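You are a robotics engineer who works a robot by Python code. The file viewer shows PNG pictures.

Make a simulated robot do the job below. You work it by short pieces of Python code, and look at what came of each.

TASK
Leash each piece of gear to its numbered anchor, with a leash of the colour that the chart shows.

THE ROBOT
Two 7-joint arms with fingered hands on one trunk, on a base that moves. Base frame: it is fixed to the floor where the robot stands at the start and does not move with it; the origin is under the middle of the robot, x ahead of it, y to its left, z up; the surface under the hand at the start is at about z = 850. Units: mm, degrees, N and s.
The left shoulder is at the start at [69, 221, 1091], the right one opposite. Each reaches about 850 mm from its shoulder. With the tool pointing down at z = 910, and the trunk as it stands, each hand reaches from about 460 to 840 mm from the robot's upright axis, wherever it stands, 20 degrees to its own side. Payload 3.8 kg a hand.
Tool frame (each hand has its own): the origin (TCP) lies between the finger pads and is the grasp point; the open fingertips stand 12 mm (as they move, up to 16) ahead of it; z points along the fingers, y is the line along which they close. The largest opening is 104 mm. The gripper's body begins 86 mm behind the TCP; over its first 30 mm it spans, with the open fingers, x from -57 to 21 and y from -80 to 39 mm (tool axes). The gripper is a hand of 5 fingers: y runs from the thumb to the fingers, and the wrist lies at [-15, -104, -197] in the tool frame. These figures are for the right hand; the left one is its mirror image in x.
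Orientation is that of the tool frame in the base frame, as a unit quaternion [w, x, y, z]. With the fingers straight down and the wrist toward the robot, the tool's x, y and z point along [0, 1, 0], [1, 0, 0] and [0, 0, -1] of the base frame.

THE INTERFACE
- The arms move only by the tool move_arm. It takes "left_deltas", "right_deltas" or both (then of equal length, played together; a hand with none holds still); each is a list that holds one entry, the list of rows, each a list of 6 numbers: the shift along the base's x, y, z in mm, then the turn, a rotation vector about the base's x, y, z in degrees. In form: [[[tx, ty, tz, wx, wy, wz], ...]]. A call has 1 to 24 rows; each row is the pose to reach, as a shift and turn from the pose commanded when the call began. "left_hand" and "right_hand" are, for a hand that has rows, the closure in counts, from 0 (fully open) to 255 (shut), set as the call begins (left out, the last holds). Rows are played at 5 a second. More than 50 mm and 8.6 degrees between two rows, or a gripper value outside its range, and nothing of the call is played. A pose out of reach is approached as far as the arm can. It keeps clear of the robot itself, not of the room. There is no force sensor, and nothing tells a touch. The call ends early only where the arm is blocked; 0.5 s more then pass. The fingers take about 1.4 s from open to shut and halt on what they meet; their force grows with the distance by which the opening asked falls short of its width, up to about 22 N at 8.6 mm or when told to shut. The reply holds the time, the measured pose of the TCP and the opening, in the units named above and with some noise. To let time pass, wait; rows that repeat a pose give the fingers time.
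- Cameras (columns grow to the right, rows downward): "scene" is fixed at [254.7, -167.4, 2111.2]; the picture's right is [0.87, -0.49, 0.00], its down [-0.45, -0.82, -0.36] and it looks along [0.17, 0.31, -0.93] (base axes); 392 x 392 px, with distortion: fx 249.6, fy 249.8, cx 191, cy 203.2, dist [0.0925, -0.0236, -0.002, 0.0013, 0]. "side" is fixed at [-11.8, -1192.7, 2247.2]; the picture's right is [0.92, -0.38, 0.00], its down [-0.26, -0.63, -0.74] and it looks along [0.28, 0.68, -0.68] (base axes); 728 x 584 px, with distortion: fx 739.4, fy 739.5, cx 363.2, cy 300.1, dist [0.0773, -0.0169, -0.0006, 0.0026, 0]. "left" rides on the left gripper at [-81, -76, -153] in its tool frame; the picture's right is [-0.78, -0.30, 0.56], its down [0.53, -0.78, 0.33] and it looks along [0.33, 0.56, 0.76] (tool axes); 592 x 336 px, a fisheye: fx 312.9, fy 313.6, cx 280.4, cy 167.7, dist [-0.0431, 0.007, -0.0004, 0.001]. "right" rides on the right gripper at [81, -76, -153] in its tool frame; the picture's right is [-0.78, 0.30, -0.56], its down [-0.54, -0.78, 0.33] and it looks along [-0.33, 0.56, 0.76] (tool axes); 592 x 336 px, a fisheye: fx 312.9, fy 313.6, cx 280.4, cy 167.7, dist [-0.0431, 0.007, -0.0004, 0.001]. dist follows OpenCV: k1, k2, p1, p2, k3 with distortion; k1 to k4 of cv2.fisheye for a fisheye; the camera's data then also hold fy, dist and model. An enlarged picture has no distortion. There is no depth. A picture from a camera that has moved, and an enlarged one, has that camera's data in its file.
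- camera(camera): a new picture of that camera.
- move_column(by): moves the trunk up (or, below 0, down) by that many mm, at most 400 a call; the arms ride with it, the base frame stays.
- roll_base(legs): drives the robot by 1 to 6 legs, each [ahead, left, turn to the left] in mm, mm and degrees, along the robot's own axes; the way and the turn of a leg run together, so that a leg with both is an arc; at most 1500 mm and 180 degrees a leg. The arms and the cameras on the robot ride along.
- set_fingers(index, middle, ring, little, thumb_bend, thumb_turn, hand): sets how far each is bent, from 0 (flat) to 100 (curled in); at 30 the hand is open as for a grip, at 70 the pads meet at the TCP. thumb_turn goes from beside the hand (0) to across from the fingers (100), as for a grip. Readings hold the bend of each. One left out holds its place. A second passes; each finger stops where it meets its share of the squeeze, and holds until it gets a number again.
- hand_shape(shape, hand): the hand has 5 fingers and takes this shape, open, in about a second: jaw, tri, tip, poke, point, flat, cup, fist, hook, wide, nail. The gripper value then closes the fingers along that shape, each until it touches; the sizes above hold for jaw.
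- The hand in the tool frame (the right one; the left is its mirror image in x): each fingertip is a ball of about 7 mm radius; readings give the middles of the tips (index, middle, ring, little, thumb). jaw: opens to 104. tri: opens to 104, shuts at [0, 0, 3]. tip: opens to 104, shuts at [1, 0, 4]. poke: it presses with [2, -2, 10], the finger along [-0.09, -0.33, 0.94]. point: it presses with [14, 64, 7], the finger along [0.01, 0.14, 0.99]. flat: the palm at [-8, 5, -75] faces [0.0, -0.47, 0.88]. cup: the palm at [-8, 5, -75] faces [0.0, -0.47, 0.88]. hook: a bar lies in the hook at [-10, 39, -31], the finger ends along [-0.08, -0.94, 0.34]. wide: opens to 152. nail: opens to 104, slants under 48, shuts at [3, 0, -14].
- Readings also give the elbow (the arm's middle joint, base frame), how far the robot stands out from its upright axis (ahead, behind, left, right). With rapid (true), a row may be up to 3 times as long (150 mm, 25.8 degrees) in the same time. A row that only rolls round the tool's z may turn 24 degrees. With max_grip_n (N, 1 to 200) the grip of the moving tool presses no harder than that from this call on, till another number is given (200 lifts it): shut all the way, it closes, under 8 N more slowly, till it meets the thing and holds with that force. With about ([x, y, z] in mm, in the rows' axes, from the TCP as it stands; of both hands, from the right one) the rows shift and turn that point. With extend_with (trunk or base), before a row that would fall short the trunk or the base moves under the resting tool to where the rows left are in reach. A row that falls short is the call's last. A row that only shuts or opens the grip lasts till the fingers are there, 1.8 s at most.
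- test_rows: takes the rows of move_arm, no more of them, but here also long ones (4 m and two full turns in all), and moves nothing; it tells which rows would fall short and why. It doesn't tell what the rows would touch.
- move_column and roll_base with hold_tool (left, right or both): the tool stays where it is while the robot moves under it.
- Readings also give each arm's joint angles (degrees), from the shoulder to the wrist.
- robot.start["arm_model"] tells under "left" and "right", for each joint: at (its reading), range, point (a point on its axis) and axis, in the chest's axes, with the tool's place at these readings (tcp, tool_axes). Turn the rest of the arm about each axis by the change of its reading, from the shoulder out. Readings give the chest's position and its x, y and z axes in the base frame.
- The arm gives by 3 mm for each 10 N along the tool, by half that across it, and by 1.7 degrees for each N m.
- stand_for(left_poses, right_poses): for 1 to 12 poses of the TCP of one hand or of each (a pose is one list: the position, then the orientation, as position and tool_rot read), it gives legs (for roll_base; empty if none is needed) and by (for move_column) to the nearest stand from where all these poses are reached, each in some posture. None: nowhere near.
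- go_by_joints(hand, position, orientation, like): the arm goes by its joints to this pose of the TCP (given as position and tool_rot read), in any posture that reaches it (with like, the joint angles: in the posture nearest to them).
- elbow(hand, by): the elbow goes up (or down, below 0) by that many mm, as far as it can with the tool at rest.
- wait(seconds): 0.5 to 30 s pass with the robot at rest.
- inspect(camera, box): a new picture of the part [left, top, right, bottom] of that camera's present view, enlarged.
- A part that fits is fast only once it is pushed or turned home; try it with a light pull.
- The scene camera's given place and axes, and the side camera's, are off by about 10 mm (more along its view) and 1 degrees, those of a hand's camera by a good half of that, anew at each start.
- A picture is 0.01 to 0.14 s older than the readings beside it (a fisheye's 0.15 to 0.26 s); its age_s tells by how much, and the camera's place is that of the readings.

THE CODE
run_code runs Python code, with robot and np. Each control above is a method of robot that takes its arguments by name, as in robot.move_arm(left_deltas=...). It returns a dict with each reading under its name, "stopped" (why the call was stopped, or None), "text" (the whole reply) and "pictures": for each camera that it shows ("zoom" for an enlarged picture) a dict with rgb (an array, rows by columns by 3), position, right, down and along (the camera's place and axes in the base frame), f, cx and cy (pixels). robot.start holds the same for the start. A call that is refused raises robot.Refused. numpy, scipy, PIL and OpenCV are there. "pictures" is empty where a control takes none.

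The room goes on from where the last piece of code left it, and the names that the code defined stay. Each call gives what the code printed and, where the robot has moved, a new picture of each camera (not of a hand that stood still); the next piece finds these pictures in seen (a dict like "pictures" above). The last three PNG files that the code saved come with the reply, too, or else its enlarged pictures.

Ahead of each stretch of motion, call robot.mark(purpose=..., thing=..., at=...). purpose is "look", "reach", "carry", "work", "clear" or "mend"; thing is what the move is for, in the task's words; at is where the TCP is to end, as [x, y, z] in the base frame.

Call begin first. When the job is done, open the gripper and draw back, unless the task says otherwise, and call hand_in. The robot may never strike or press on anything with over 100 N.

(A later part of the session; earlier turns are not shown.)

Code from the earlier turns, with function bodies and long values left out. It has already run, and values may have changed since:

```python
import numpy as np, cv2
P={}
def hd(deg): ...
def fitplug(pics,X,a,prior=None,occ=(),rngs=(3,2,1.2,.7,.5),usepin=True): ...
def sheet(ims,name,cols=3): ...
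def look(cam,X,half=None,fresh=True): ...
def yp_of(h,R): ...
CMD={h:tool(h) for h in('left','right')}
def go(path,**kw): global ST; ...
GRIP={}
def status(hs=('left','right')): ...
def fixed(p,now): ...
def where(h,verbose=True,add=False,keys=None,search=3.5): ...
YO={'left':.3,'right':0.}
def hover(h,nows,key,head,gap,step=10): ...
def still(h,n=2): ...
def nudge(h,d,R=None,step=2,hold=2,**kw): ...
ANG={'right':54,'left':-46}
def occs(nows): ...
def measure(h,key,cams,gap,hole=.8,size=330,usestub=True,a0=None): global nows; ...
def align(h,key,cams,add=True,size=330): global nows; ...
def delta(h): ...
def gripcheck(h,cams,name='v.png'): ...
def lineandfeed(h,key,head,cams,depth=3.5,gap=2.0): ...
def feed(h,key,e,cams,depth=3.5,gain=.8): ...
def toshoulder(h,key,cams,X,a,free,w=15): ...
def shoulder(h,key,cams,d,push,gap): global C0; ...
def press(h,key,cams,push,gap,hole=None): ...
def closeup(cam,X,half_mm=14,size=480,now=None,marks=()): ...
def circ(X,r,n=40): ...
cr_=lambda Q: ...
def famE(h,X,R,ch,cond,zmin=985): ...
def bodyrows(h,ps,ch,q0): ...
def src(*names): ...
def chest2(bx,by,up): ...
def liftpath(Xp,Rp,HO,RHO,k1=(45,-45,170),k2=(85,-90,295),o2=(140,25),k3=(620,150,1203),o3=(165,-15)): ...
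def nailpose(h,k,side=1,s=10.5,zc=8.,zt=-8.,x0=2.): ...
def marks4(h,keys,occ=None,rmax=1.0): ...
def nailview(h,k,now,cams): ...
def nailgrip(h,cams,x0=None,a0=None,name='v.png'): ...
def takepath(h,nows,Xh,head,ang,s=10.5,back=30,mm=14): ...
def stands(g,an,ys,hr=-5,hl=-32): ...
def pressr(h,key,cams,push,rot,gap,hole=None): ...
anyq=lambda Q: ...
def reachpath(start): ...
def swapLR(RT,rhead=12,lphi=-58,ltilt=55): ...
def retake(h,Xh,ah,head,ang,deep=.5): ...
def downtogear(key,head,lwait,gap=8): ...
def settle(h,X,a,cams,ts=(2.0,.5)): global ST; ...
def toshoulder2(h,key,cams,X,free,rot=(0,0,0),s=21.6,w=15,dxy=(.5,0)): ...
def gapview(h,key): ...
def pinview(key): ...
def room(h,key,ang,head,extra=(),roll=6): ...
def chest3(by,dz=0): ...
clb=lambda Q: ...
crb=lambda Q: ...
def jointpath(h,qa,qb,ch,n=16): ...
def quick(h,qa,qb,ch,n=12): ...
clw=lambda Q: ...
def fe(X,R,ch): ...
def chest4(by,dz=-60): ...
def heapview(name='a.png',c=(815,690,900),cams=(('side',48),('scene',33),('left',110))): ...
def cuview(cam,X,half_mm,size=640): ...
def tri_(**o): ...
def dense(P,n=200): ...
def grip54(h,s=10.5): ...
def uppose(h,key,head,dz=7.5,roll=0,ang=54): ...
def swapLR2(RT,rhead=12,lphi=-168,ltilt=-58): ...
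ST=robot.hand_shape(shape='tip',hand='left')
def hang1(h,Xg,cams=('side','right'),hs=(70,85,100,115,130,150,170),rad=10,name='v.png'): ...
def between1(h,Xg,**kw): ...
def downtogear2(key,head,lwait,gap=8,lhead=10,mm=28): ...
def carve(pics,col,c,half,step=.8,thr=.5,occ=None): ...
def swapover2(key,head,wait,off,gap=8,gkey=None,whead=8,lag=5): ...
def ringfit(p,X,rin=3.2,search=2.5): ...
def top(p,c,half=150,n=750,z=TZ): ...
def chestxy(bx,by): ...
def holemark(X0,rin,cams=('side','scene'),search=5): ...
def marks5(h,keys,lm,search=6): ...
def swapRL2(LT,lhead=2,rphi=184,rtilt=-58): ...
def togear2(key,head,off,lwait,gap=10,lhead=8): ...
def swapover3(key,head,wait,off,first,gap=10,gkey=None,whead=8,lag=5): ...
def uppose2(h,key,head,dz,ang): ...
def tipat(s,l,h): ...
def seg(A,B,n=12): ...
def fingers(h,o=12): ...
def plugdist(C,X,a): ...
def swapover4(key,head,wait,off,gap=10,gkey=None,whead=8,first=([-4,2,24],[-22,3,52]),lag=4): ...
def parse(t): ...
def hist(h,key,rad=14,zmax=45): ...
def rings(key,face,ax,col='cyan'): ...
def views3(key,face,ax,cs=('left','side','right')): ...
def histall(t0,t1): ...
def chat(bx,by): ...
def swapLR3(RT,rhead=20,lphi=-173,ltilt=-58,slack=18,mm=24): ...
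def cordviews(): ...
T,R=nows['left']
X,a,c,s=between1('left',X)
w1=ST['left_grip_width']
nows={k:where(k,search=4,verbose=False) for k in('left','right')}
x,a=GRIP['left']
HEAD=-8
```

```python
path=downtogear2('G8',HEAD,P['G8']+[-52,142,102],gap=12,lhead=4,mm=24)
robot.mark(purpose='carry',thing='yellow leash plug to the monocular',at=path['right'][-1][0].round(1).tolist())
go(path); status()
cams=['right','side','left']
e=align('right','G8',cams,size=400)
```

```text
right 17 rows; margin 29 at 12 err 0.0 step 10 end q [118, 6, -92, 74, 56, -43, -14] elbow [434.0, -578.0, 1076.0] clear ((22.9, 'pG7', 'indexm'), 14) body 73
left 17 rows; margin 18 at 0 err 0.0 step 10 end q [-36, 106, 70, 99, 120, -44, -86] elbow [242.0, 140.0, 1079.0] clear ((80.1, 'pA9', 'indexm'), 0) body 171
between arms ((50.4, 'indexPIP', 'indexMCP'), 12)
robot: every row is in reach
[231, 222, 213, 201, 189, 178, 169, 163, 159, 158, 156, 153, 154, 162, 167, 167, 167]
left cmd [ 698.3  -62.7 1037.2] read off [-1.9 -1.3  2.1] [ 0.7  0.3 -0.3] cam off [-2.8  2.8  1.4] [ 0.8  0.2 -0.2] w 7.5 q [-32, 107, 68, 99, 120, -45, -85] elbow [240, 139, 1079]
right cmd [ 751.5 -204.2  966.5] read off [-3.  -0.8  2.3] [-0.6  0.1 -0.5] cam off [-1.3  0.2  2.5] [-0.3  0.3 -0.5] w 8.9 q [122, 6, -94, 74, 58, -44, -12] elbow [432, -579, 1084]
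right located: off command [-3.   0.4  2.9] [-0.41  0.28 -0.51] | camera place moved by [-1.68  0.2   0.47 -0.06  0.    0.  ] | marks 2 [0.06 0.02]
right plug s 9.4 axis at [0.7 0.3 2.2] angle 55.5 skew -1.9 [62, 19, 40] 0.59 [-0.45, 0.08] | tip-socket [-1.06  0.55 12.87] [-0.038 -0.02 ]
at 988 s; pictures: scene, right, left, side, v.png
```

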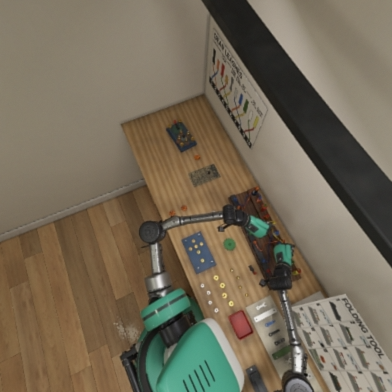

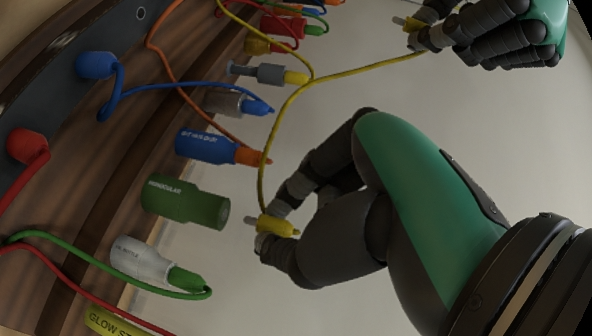

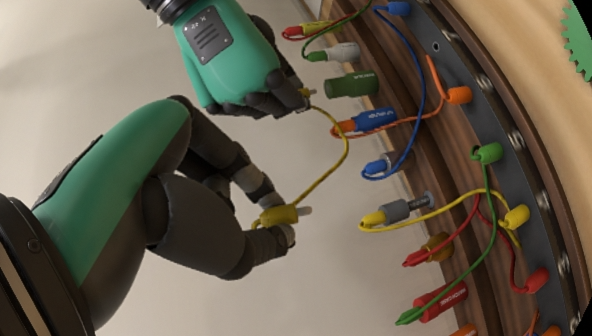

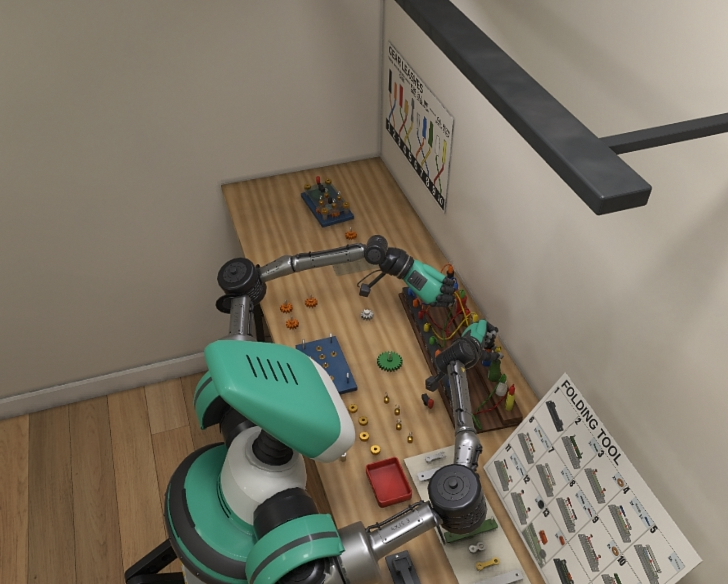

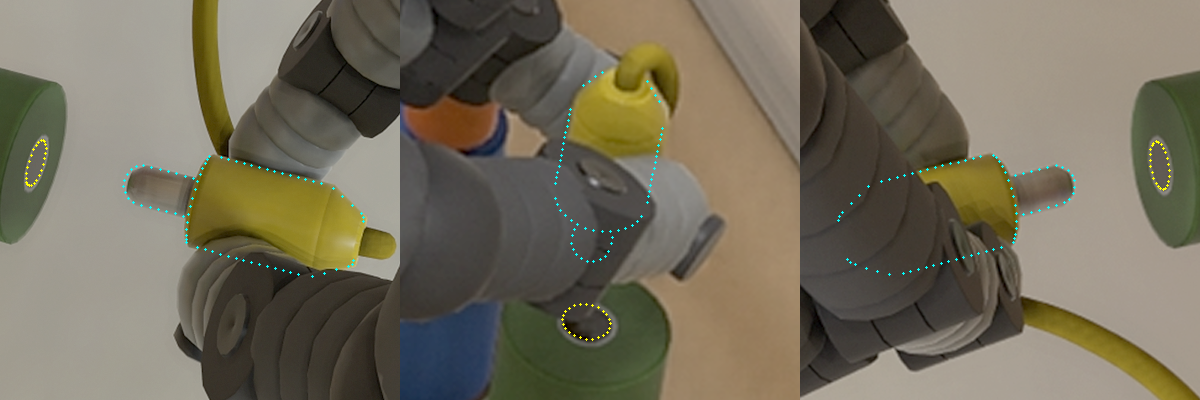

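```python
ANG['right']=55
hover('right',nows,'G8',HEAD,2.7)
e=align('right','G8',cams,size=400); status(('right',))
ims=[closeup(c,P['G8']+[0,0,5],half_mm=13,size=480,now=nows.get(c),marks=[(circ(P['G8'],3.1),'yellow')]) for c in('right','left','side')]; sheet(ims,'a.png',3)
```

```text
right located: off command [-1.8 -1.3  3.7] [-0.6   0.37 -0.83] | camera place moved by [ 0.28  0.36 -0.38 -0.07 -0.01 -0.03] | marks 0 []
right plug s 9.2 axis at [1.  0.2 2. ] angle 52.8 skew -0.9 [63, 19, 19] 0.62 [-0.66, 0.04] | tip-socket [ 1.69 -1.54  3.56] [0.049 0.006]
right cmd [ 751.8 -205.1  956.3] read off [-1.5 -0.9  3.2] [-0.7  0.4 -0.9] cam off [-2.1 -1.6  4.1] [-0.5  0.4 -0.8] w 8.9 q [120, 7, -95, 77, 52, -43, -7] elbow [433, -583, 1076]
at 990 s; pictures: scene, right, side, v.png, a.png
```

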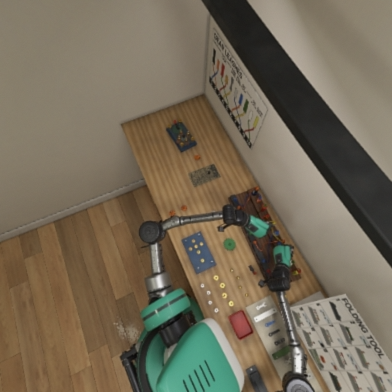

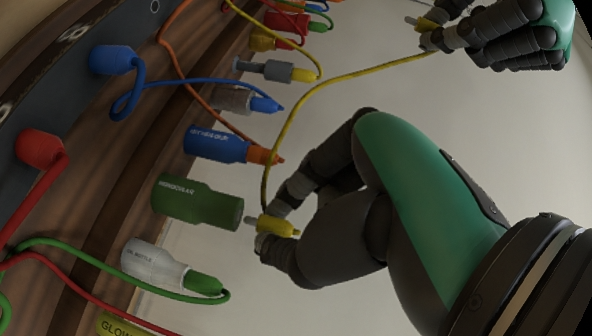

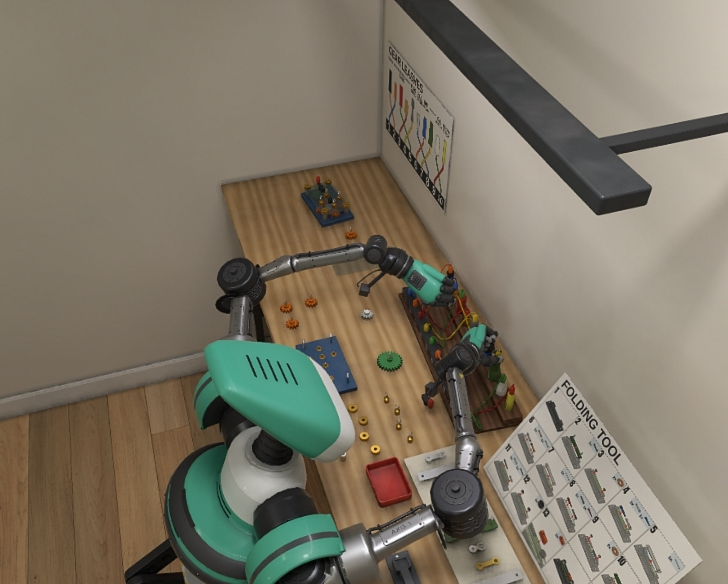

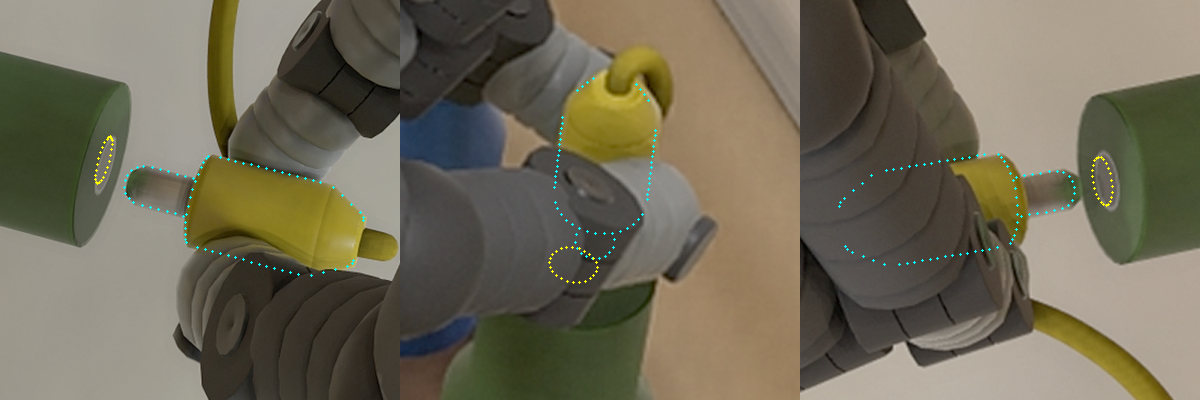

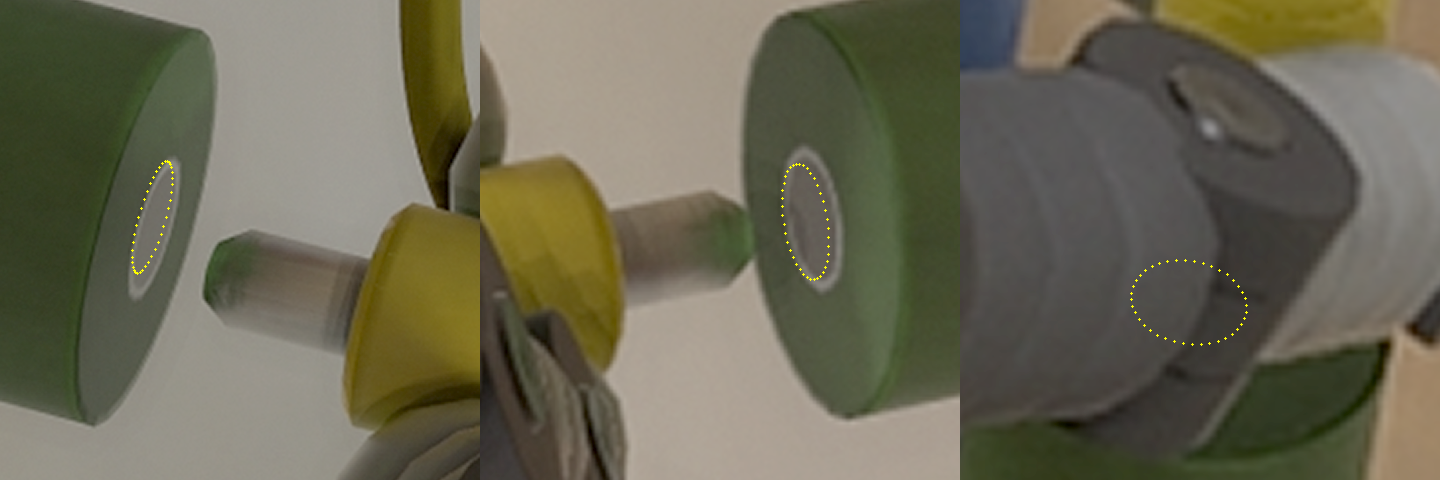

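```python
nudge('right',[-1.6,1.2,-.6],hold=2)
e=align('right','G8',cams,size=400); status(('right',))
ims=[closeup(c,P['G8']+[0,0,5],half_mm=13,size=480,now=nows.get(c)) for c in('right','left')]; sheet(ims,'a.png',3)
```

```text
right located: off command [-2.  -1.2  3.9] [-0.58  0.39 -0.84] | camera place moved by [-0.71 -0.23  0.52 -0.03  0.03 -0.04] | marks 1 [0.03]
right plug s 9.8 axis at [0.7 0.5 2.3] angle 54.1 skew -1.8 [63, 20, 26] 0.78 [1.26, 0.0] | tip-socket [-0.04 -0.23  2.69] [ 0.023 -0.006]
right cmd [ 750.2 -203.9  955.7] read off [-2.1 -2.5  4. ] [-0.7  0.4 -0.9] cam off [-1.3 -0.9  3.4] [-0.6  0.4 -0.8] w 8.9 q [120, 7, -95, 77, 52, -43, -7] elbow [437, -580, 1075]
at 991 s; pictures: scene, side, v.png, a.png
```

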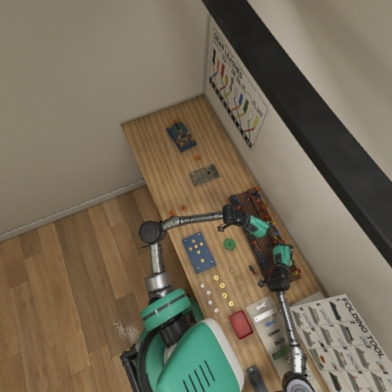

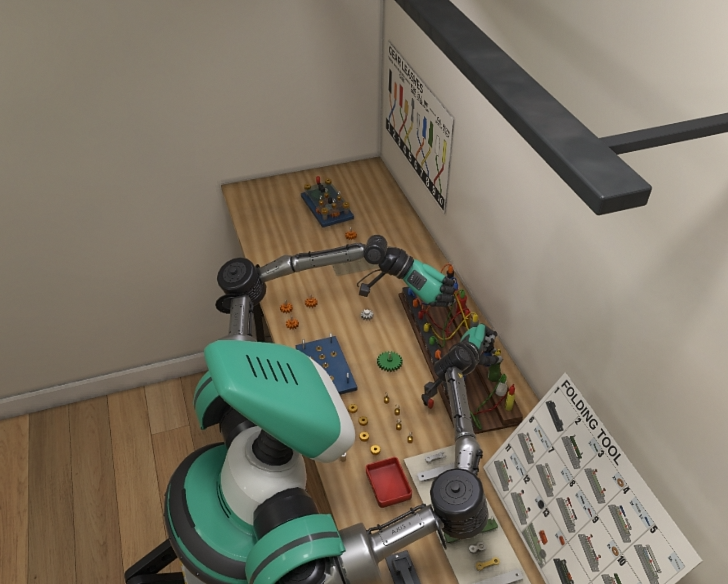

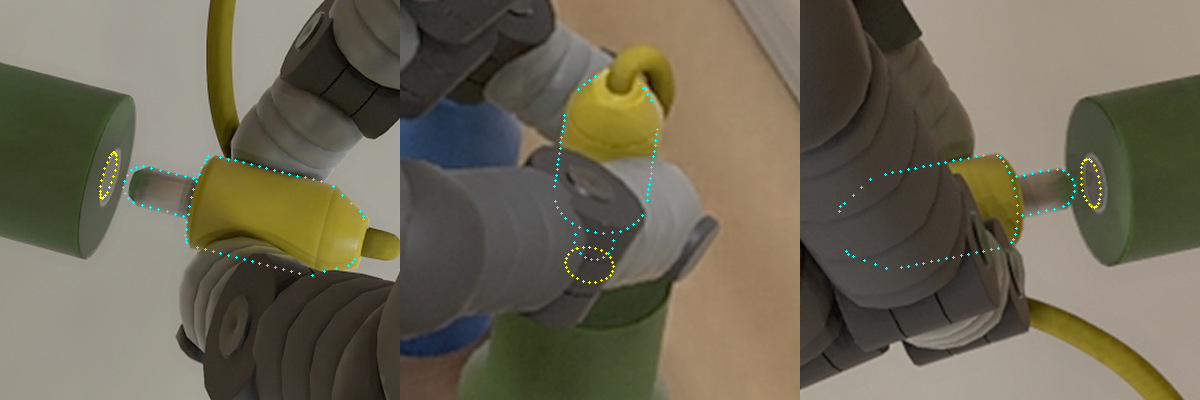

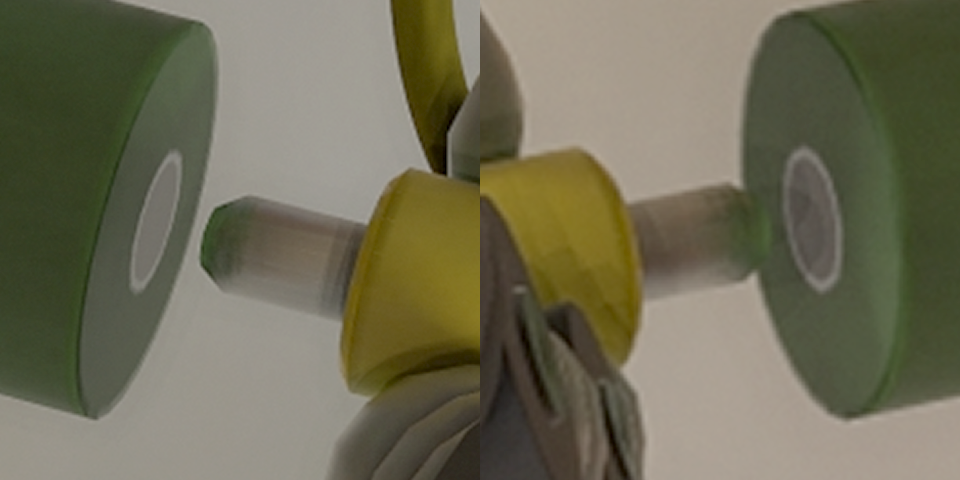

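```python
free=nows['right'][0]-CMD['right'][0]; print(free)
X,a=feed('right','G8',np.array([0,-.1,2.6]),cams,depth=3.8)
ims=[closeup(c,P['G8']+[0,0,5],half_mm=13,size=480,now=nows.get(c),marks=[(circ(P['G8'],3.1),'yellow')]) for c in('right','left')]; sheet(ims,'a.png',3); status(('right',))
```

```text
[-2.01046261 -1.15681447  3.93355354]
G8 face-socket [-0.3 -0.   9.4] axis [ 0.039 -0.013] | pinch-socket [ 0.4 -0.  18.2] s 8.8 axis-pinch [-1.1  0.1 -0. ] | hand off [-2.3 -0.8  6.1] [41, 21, 4] stubs 0 0.52 [-1.11, 0.06]
right cmd [ 750.2 -203.9  949.3] read off [-1.8 -1.7  5. ] [-0.8  0.3 -0.8] cam off [-2.9 -0.   6.6] [-0.5  0.3 -0.8] w 8.9 q [120, 7, -95, 77, 51, -43, -6] elbow [433, -580, 1074]
at 992 s; pictures: scene, right, side, v.png, a.png
```

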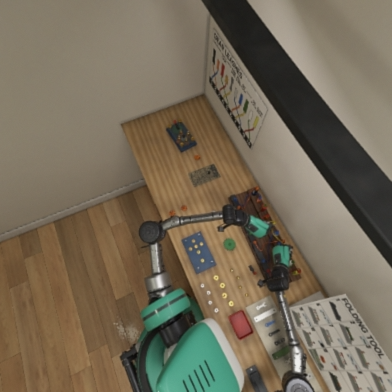

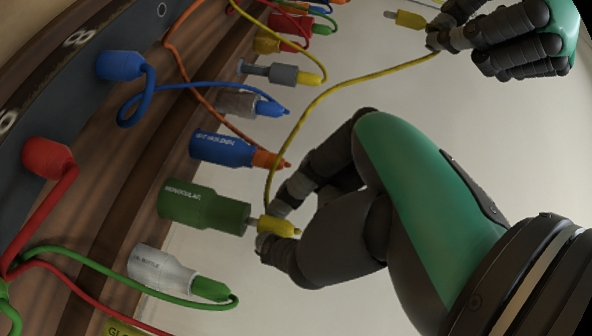

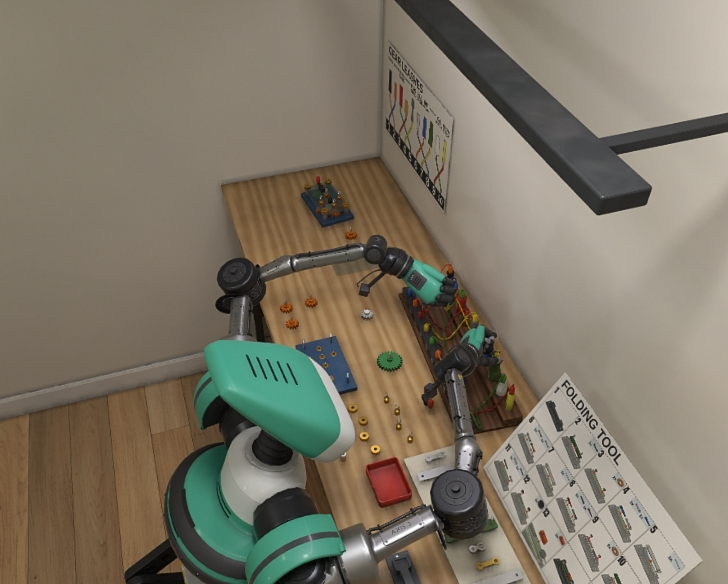

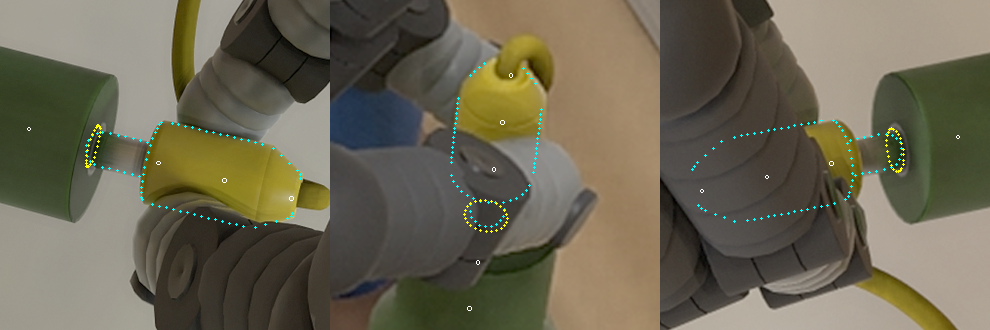

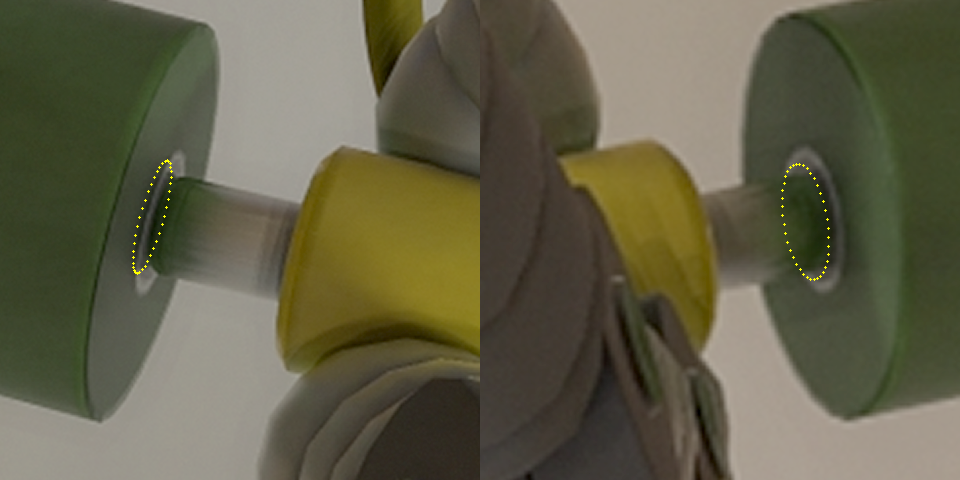

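```python
nudge('right',[0,0,-1.6],hold=2)
X,a=measure('right','G8',cams,8.0)
ims=[closeup(c,P['G8']+[0,0,5],half_mm=13,size=480,now=nows.get(c)) for c in('right','left')]; sheet(ims,'a.png',3); status(('right',))
```

```text
G8 face-socket [0.  0.7 7.6] axis [ 0.047 -0.017] | pinch-socket [ 0.6  0.5 16.2] s 8.6 axis-pinch [-0.9  0.3 -0. ] | hand off [-2.1 -0.2  5.6] [40, 21, 4] stubs 0 0.57 [-0.89, 0.05]
right cmd [ 750.2 -203.9  947.7] read off [-2.5 -0.7  5.2] [-0.7  0.  -0.9] cam off [-1.7  0.4  6.2] [-0.6  0.3 -0.8] w 8.9 q [119, 7, -95, 77, 51, -43, -6] elbow [437, -582, 1072]
at 993 s; pictures: scene, side, v.png, a.png
```

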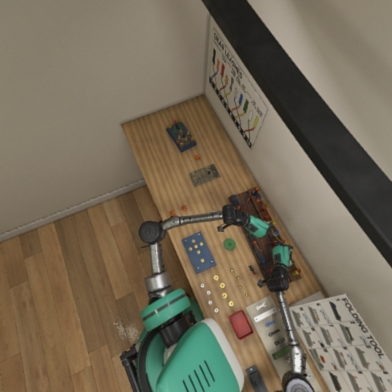

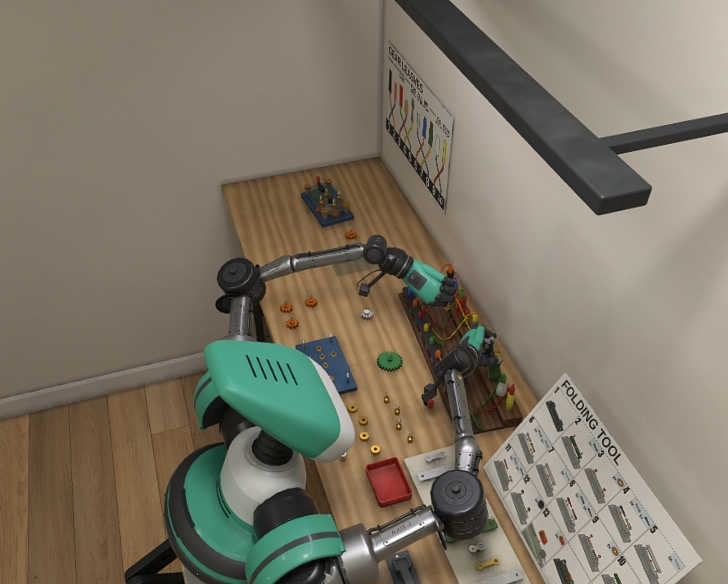

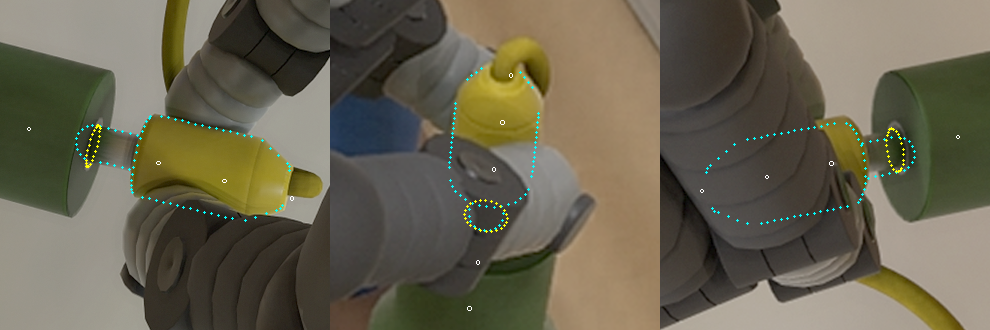

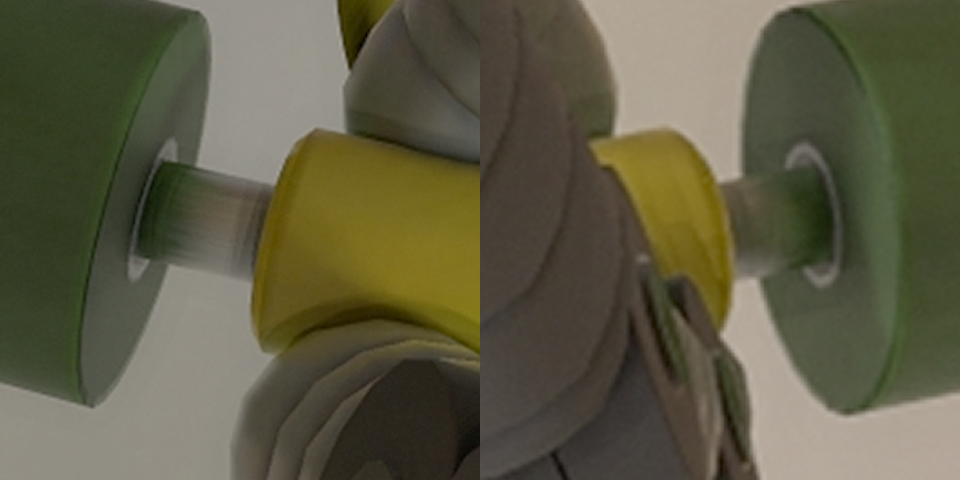

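```python
YO['right']=1.3; T,R=nows['right']; measure.m=T+R@[0,YO['right']*.6,3.3]
cur=np.degrees(np.arcsin(CMD['right'][1][2,1])); print('roll now',round(cur,1),yp_of('right',CMD['right'][1]))
X,a=toshoulder2('right','G8',cams,np.array([X[0],X[1],P['G8'][2]+7.7]),np.array([-2,-.5,3.7]),rot=hd(HEAD)*(8.7-cur),s=20.6,dxy=(.3,.3))
print(ST['right_fingertips'][::4],ST['right_grip_width']); status(('right',))
```

```text
roll now 2.3 (np.float64(171.2133314140624), np.float64(-55.777507193350516))
up [-0.4 -0.4 13.2]
G8 face-socket [-0.1  0.6  7.3] axis [ 0.001 -0.061] | pinch-socket [ 0.7 -0.3 28.8] s 21.4 axis-pinch [-0.8  2.3 -0.1] | hand off [-1.6 -1.1  4.2] [53, 13, 47] stubs 1 0.64 [1.08, -0.02]
[[-0.1, 13.1, 3.7], [-0.1, -15.1, 2.3]] 14.6
right cmd [ 749.7 -204.4  961.6] read off [-2.1 -1.3  4.6] [-0.5  0.4 -0.9] cam off [-0.8 -0.6  4.6] [-0.3  0.5 -0.8] w 14.6 q [118, 10, -93, 80, 45, -40, 0] elbow [436, -599, 1064]
at 996 s; pictures: scene, right, side, v.png
```

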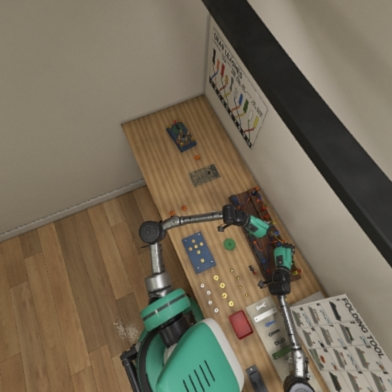

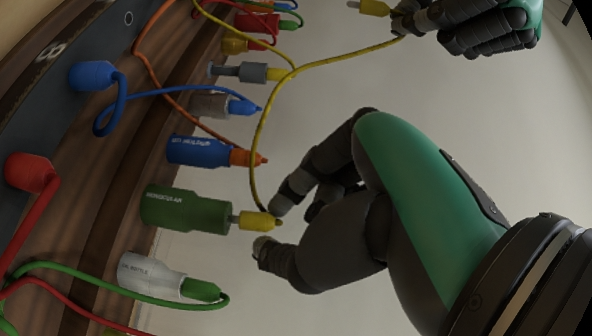

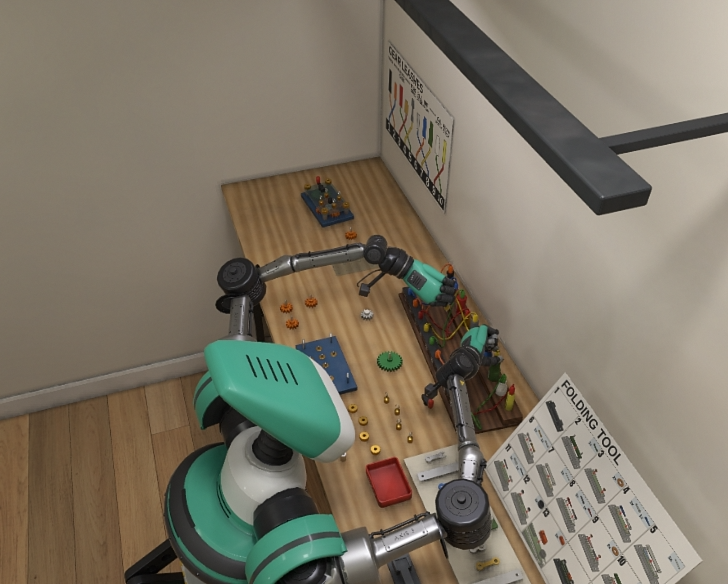

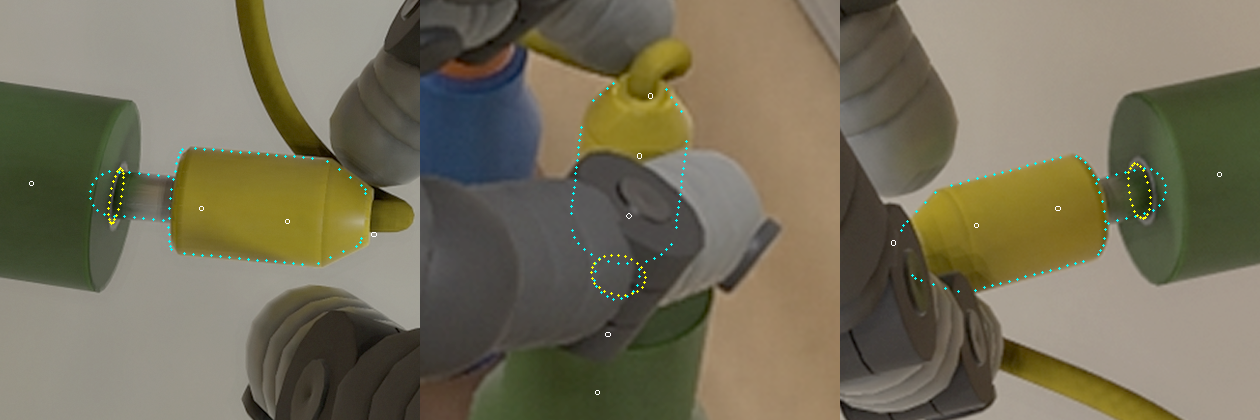

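```python
nudge('right',[-.6,1.0,-1.0],hold=1)
go({'right':still('right',3)},right_hand=255,max_grip_n=10); C0=CMD['right'][0].copy()
X,a=measure('right','G8',cams,7.4,size=420); print(ST['right_fingertips'][::4],ST['right_grip_width'])
```

```text
G8 face-socket [-0.7 -1.4  7.4] axis [ 0.008 -0.099] | pinch-socket [-0.3  0.8 28.6] s 21.3 axis-pinch [-0.5 -0.2  0. ] | hand off [-2. -1.  5.] [44, 0, 40] stubs 0 0.67 [2.03, -0.04]
[[1.7, 7.7, 4.0], [-0.9, -12.3, 3.7]] 3.3
at 998 s; pictures: scene, right, side, v.png
```

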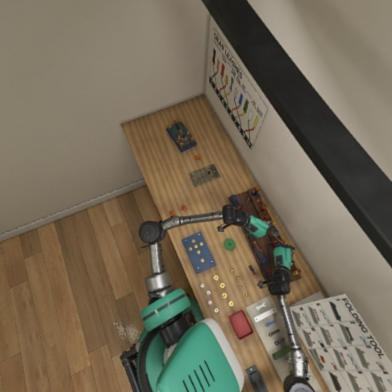

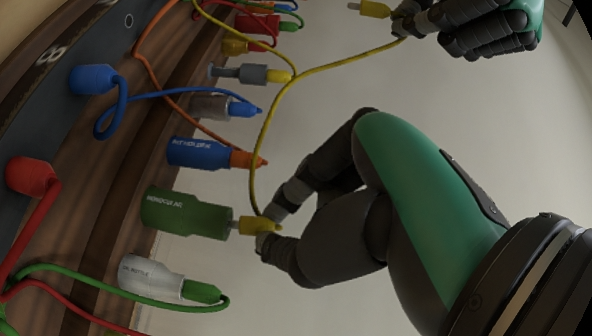

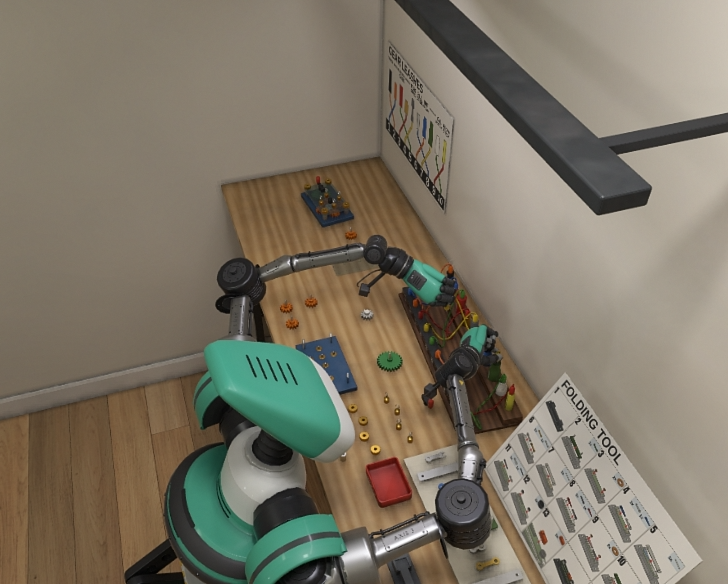

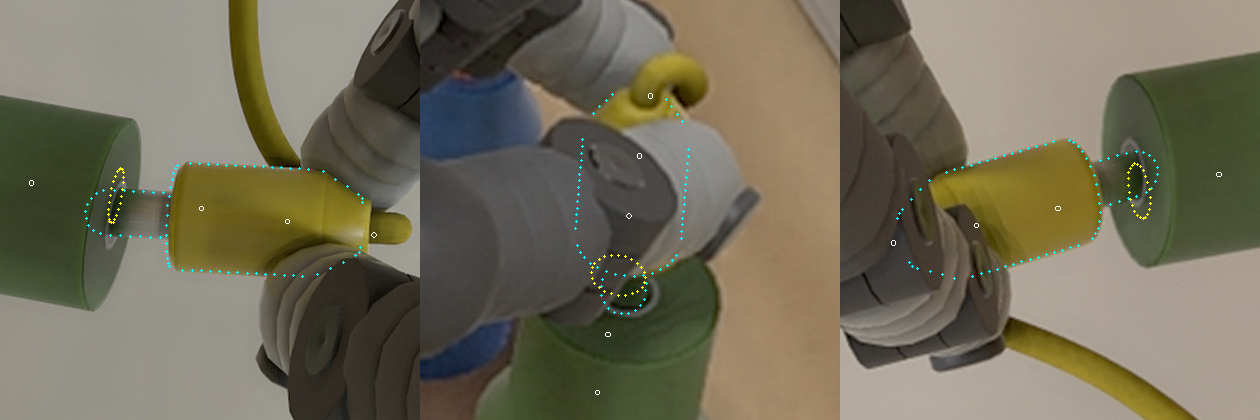

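```python
X,a=pressr('right','G8',cams,(.2,-2.2,-3.2),(0,0,0),6.5)
ims=[closeup(c,P['G8']+[0,0,-10],half_mm=42,size=520,now=nows.get(c),marks=[(circ(P['G8'],3.1),'yellow')]) for c in('right','left','side')]; sheet(ims,'a.png',3)
```

```text
G8 face-socket [-0.9 -2.6  6.2] axis [ 0.015 -0.073] | pinch-socket [-1.8 -1.1 27.6] s 21.5 axis-pinch [0.6 0.1 0. ] | hand off [-3.7 -0.7  7.1] [37, 2, 38] stubs 0 0.7 [2.24, -0.14]
[[0.5, 8.1, 5.6], [-1.2, -11.0, 2.1]] 3.2 [ 0.2 -2.2 -3.2]
at 999 s; pictures: scene, side, v.png, a.png
```

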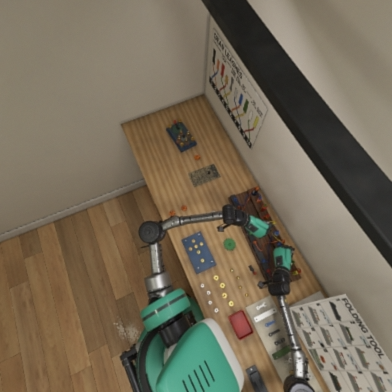

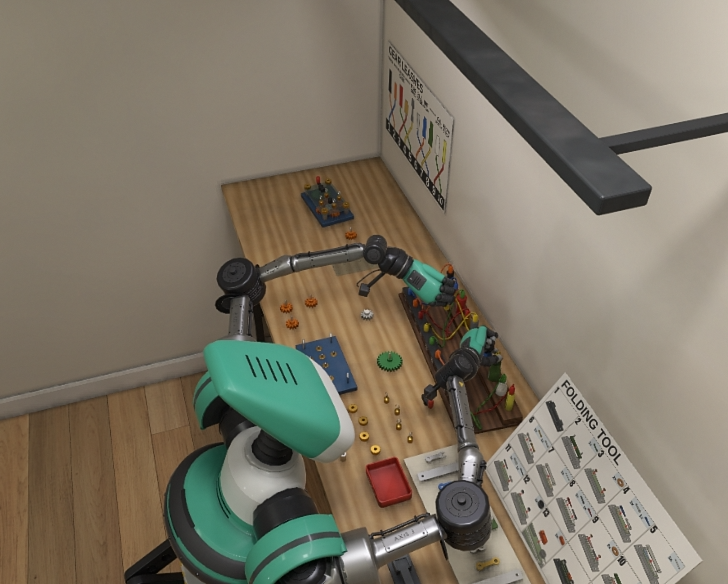

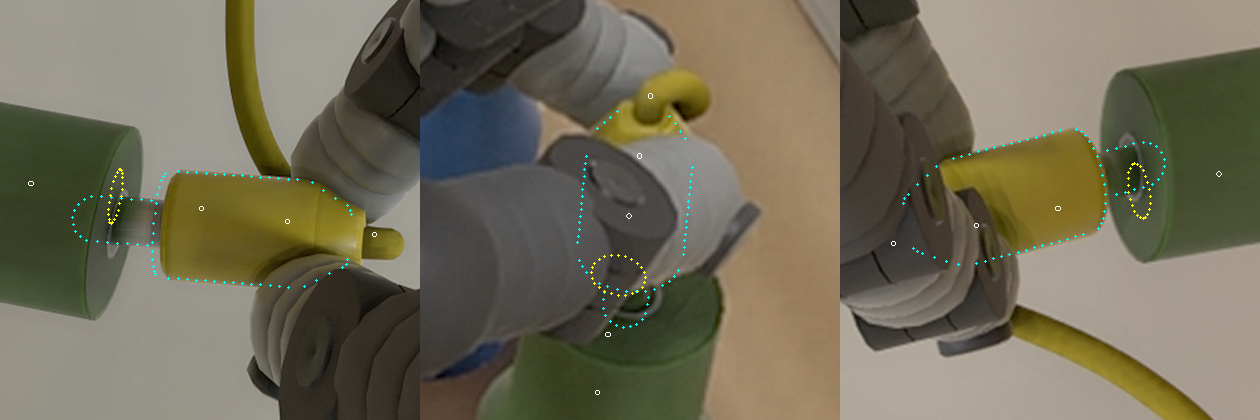

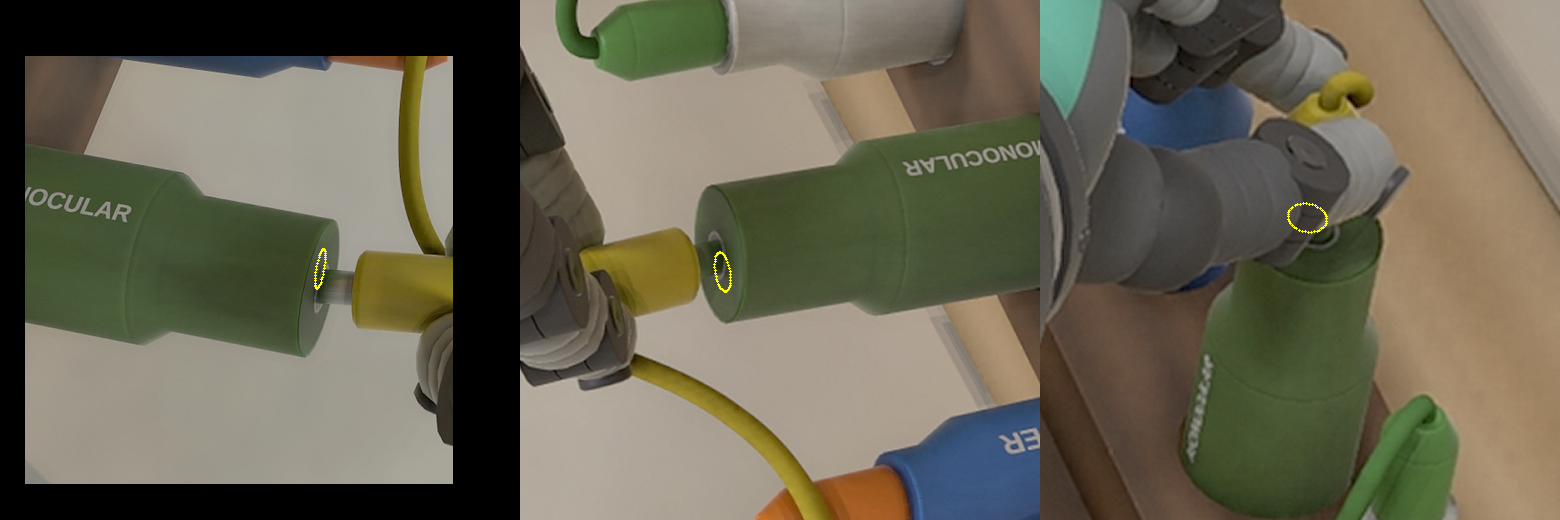

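```python
X,a=pressr('right','G8',cams,(1.3,-2.6,-2.6),(0,0,0),5.5)
ims=[closeup(c,P['G8']+[0,0,0],half_mm=30,size=520,now=nows.get(c),marks=[(circ(P['G8'],3.1),'yellow')]) for c in('right','left','side')]; sheet(ims,'a.png',3)
```

```text
G8 face-socket [-0.1 -3.1  5.4] axis [-0.032 -0.026] | pinch-socket [ 0.6 -2.5 26.4] s 21.0 axis-pinch [-0. -0.  0.] | hand off [-2.6  0.4  8.6] [38, 0, 40] stubs 0 0.62 [2.13, -0.11]
[[0.5, 8.1, 5.6], [-1.2, -11.0, 2.1]] 3.2 [ 1.5 -4.8 -5.8]
at 1000 s; pictures: scene, side, v.png, a.png
```

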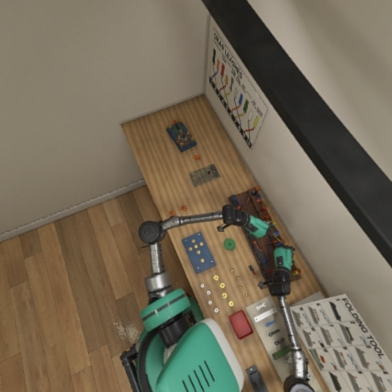

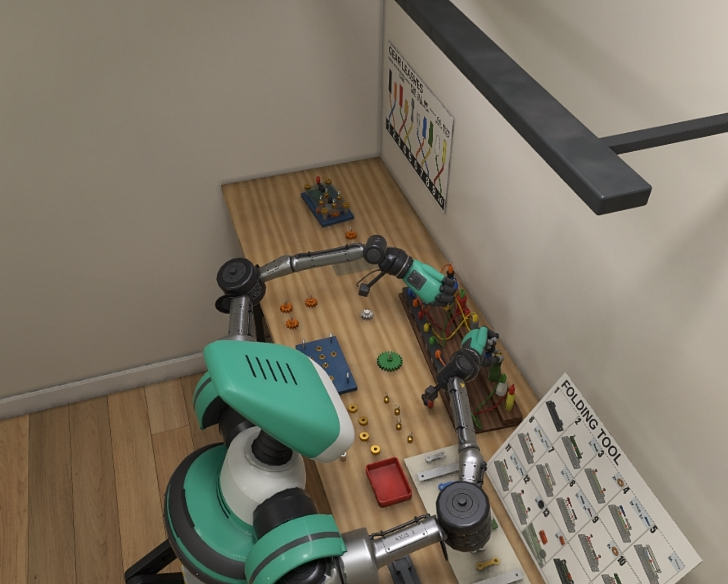

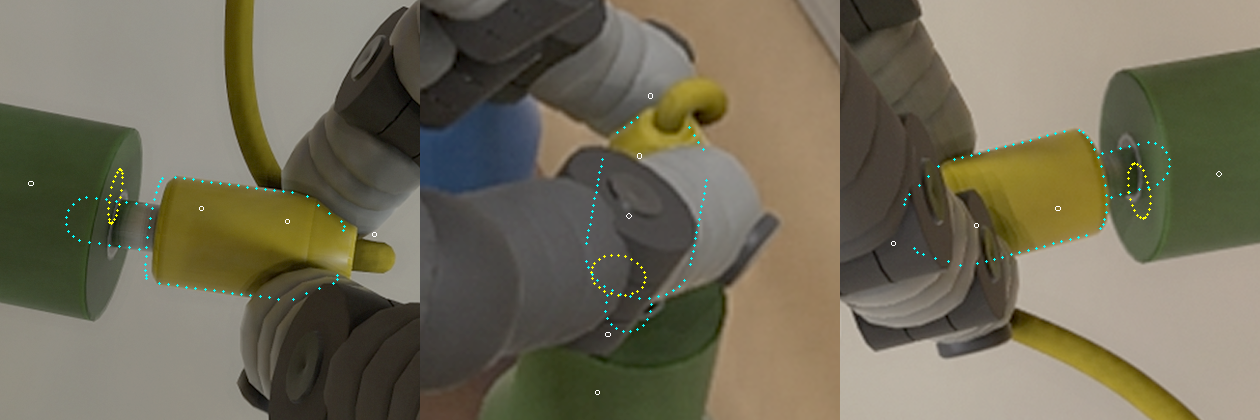

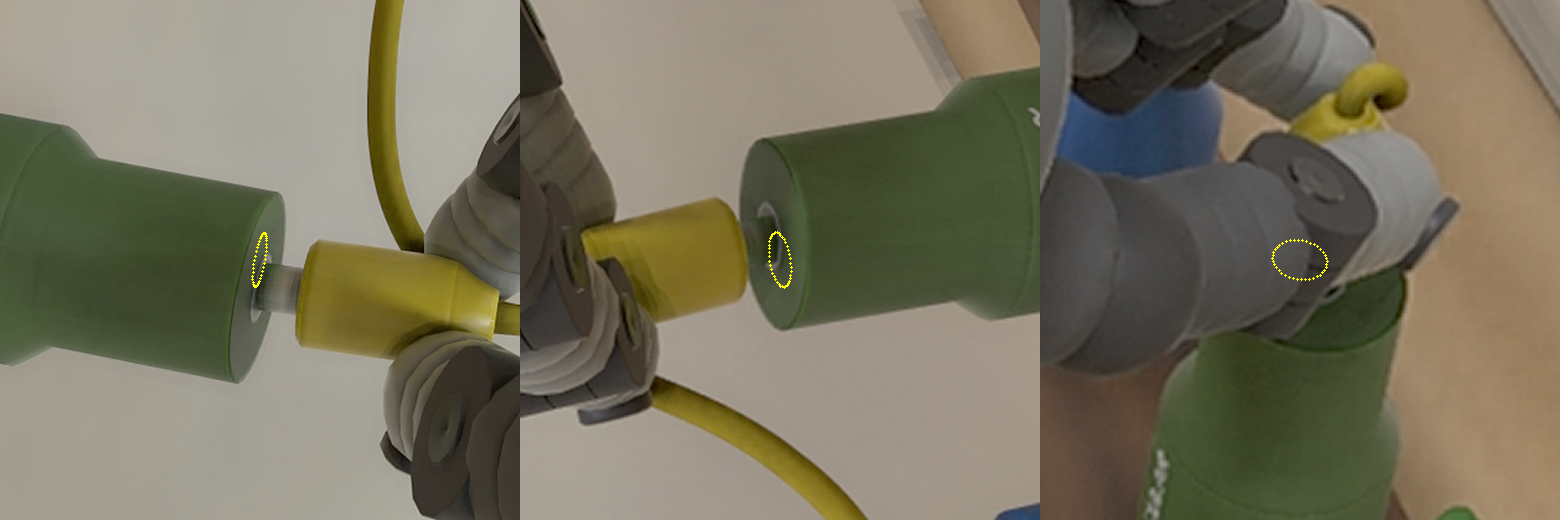

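```python
X,a=pressr('right','G8',cams,(-.1,-1.7,-4.4),(0,0,0),2.5)
ims=[closeup(c,P['G8']+[0,-2,0],half_mm=26,size=520,now=nows.get(c)) for c in('right','left','side')]; sheet(ims,'a.png',3)
```

```text
G8 face-socket [-0.6 -2.8  1. ] axis [0.007 0.008] | pinch-socket [ 0.5 -3.  21.1] s 20.1 axis-pinch [-1.2 -0.  -0. ] | hand off [-2.7  1.7  7.7] [45, 1, 40] stubs 1 0.42 [1.71, -0.0]
[[0.5, 8.1, 5.6], [-1.2, -11.0, 2.1]] 2.9 [  1.4  -6.5 -10.2]
at 1002 s; pictures: scene, right, side, v.png, a.png
```

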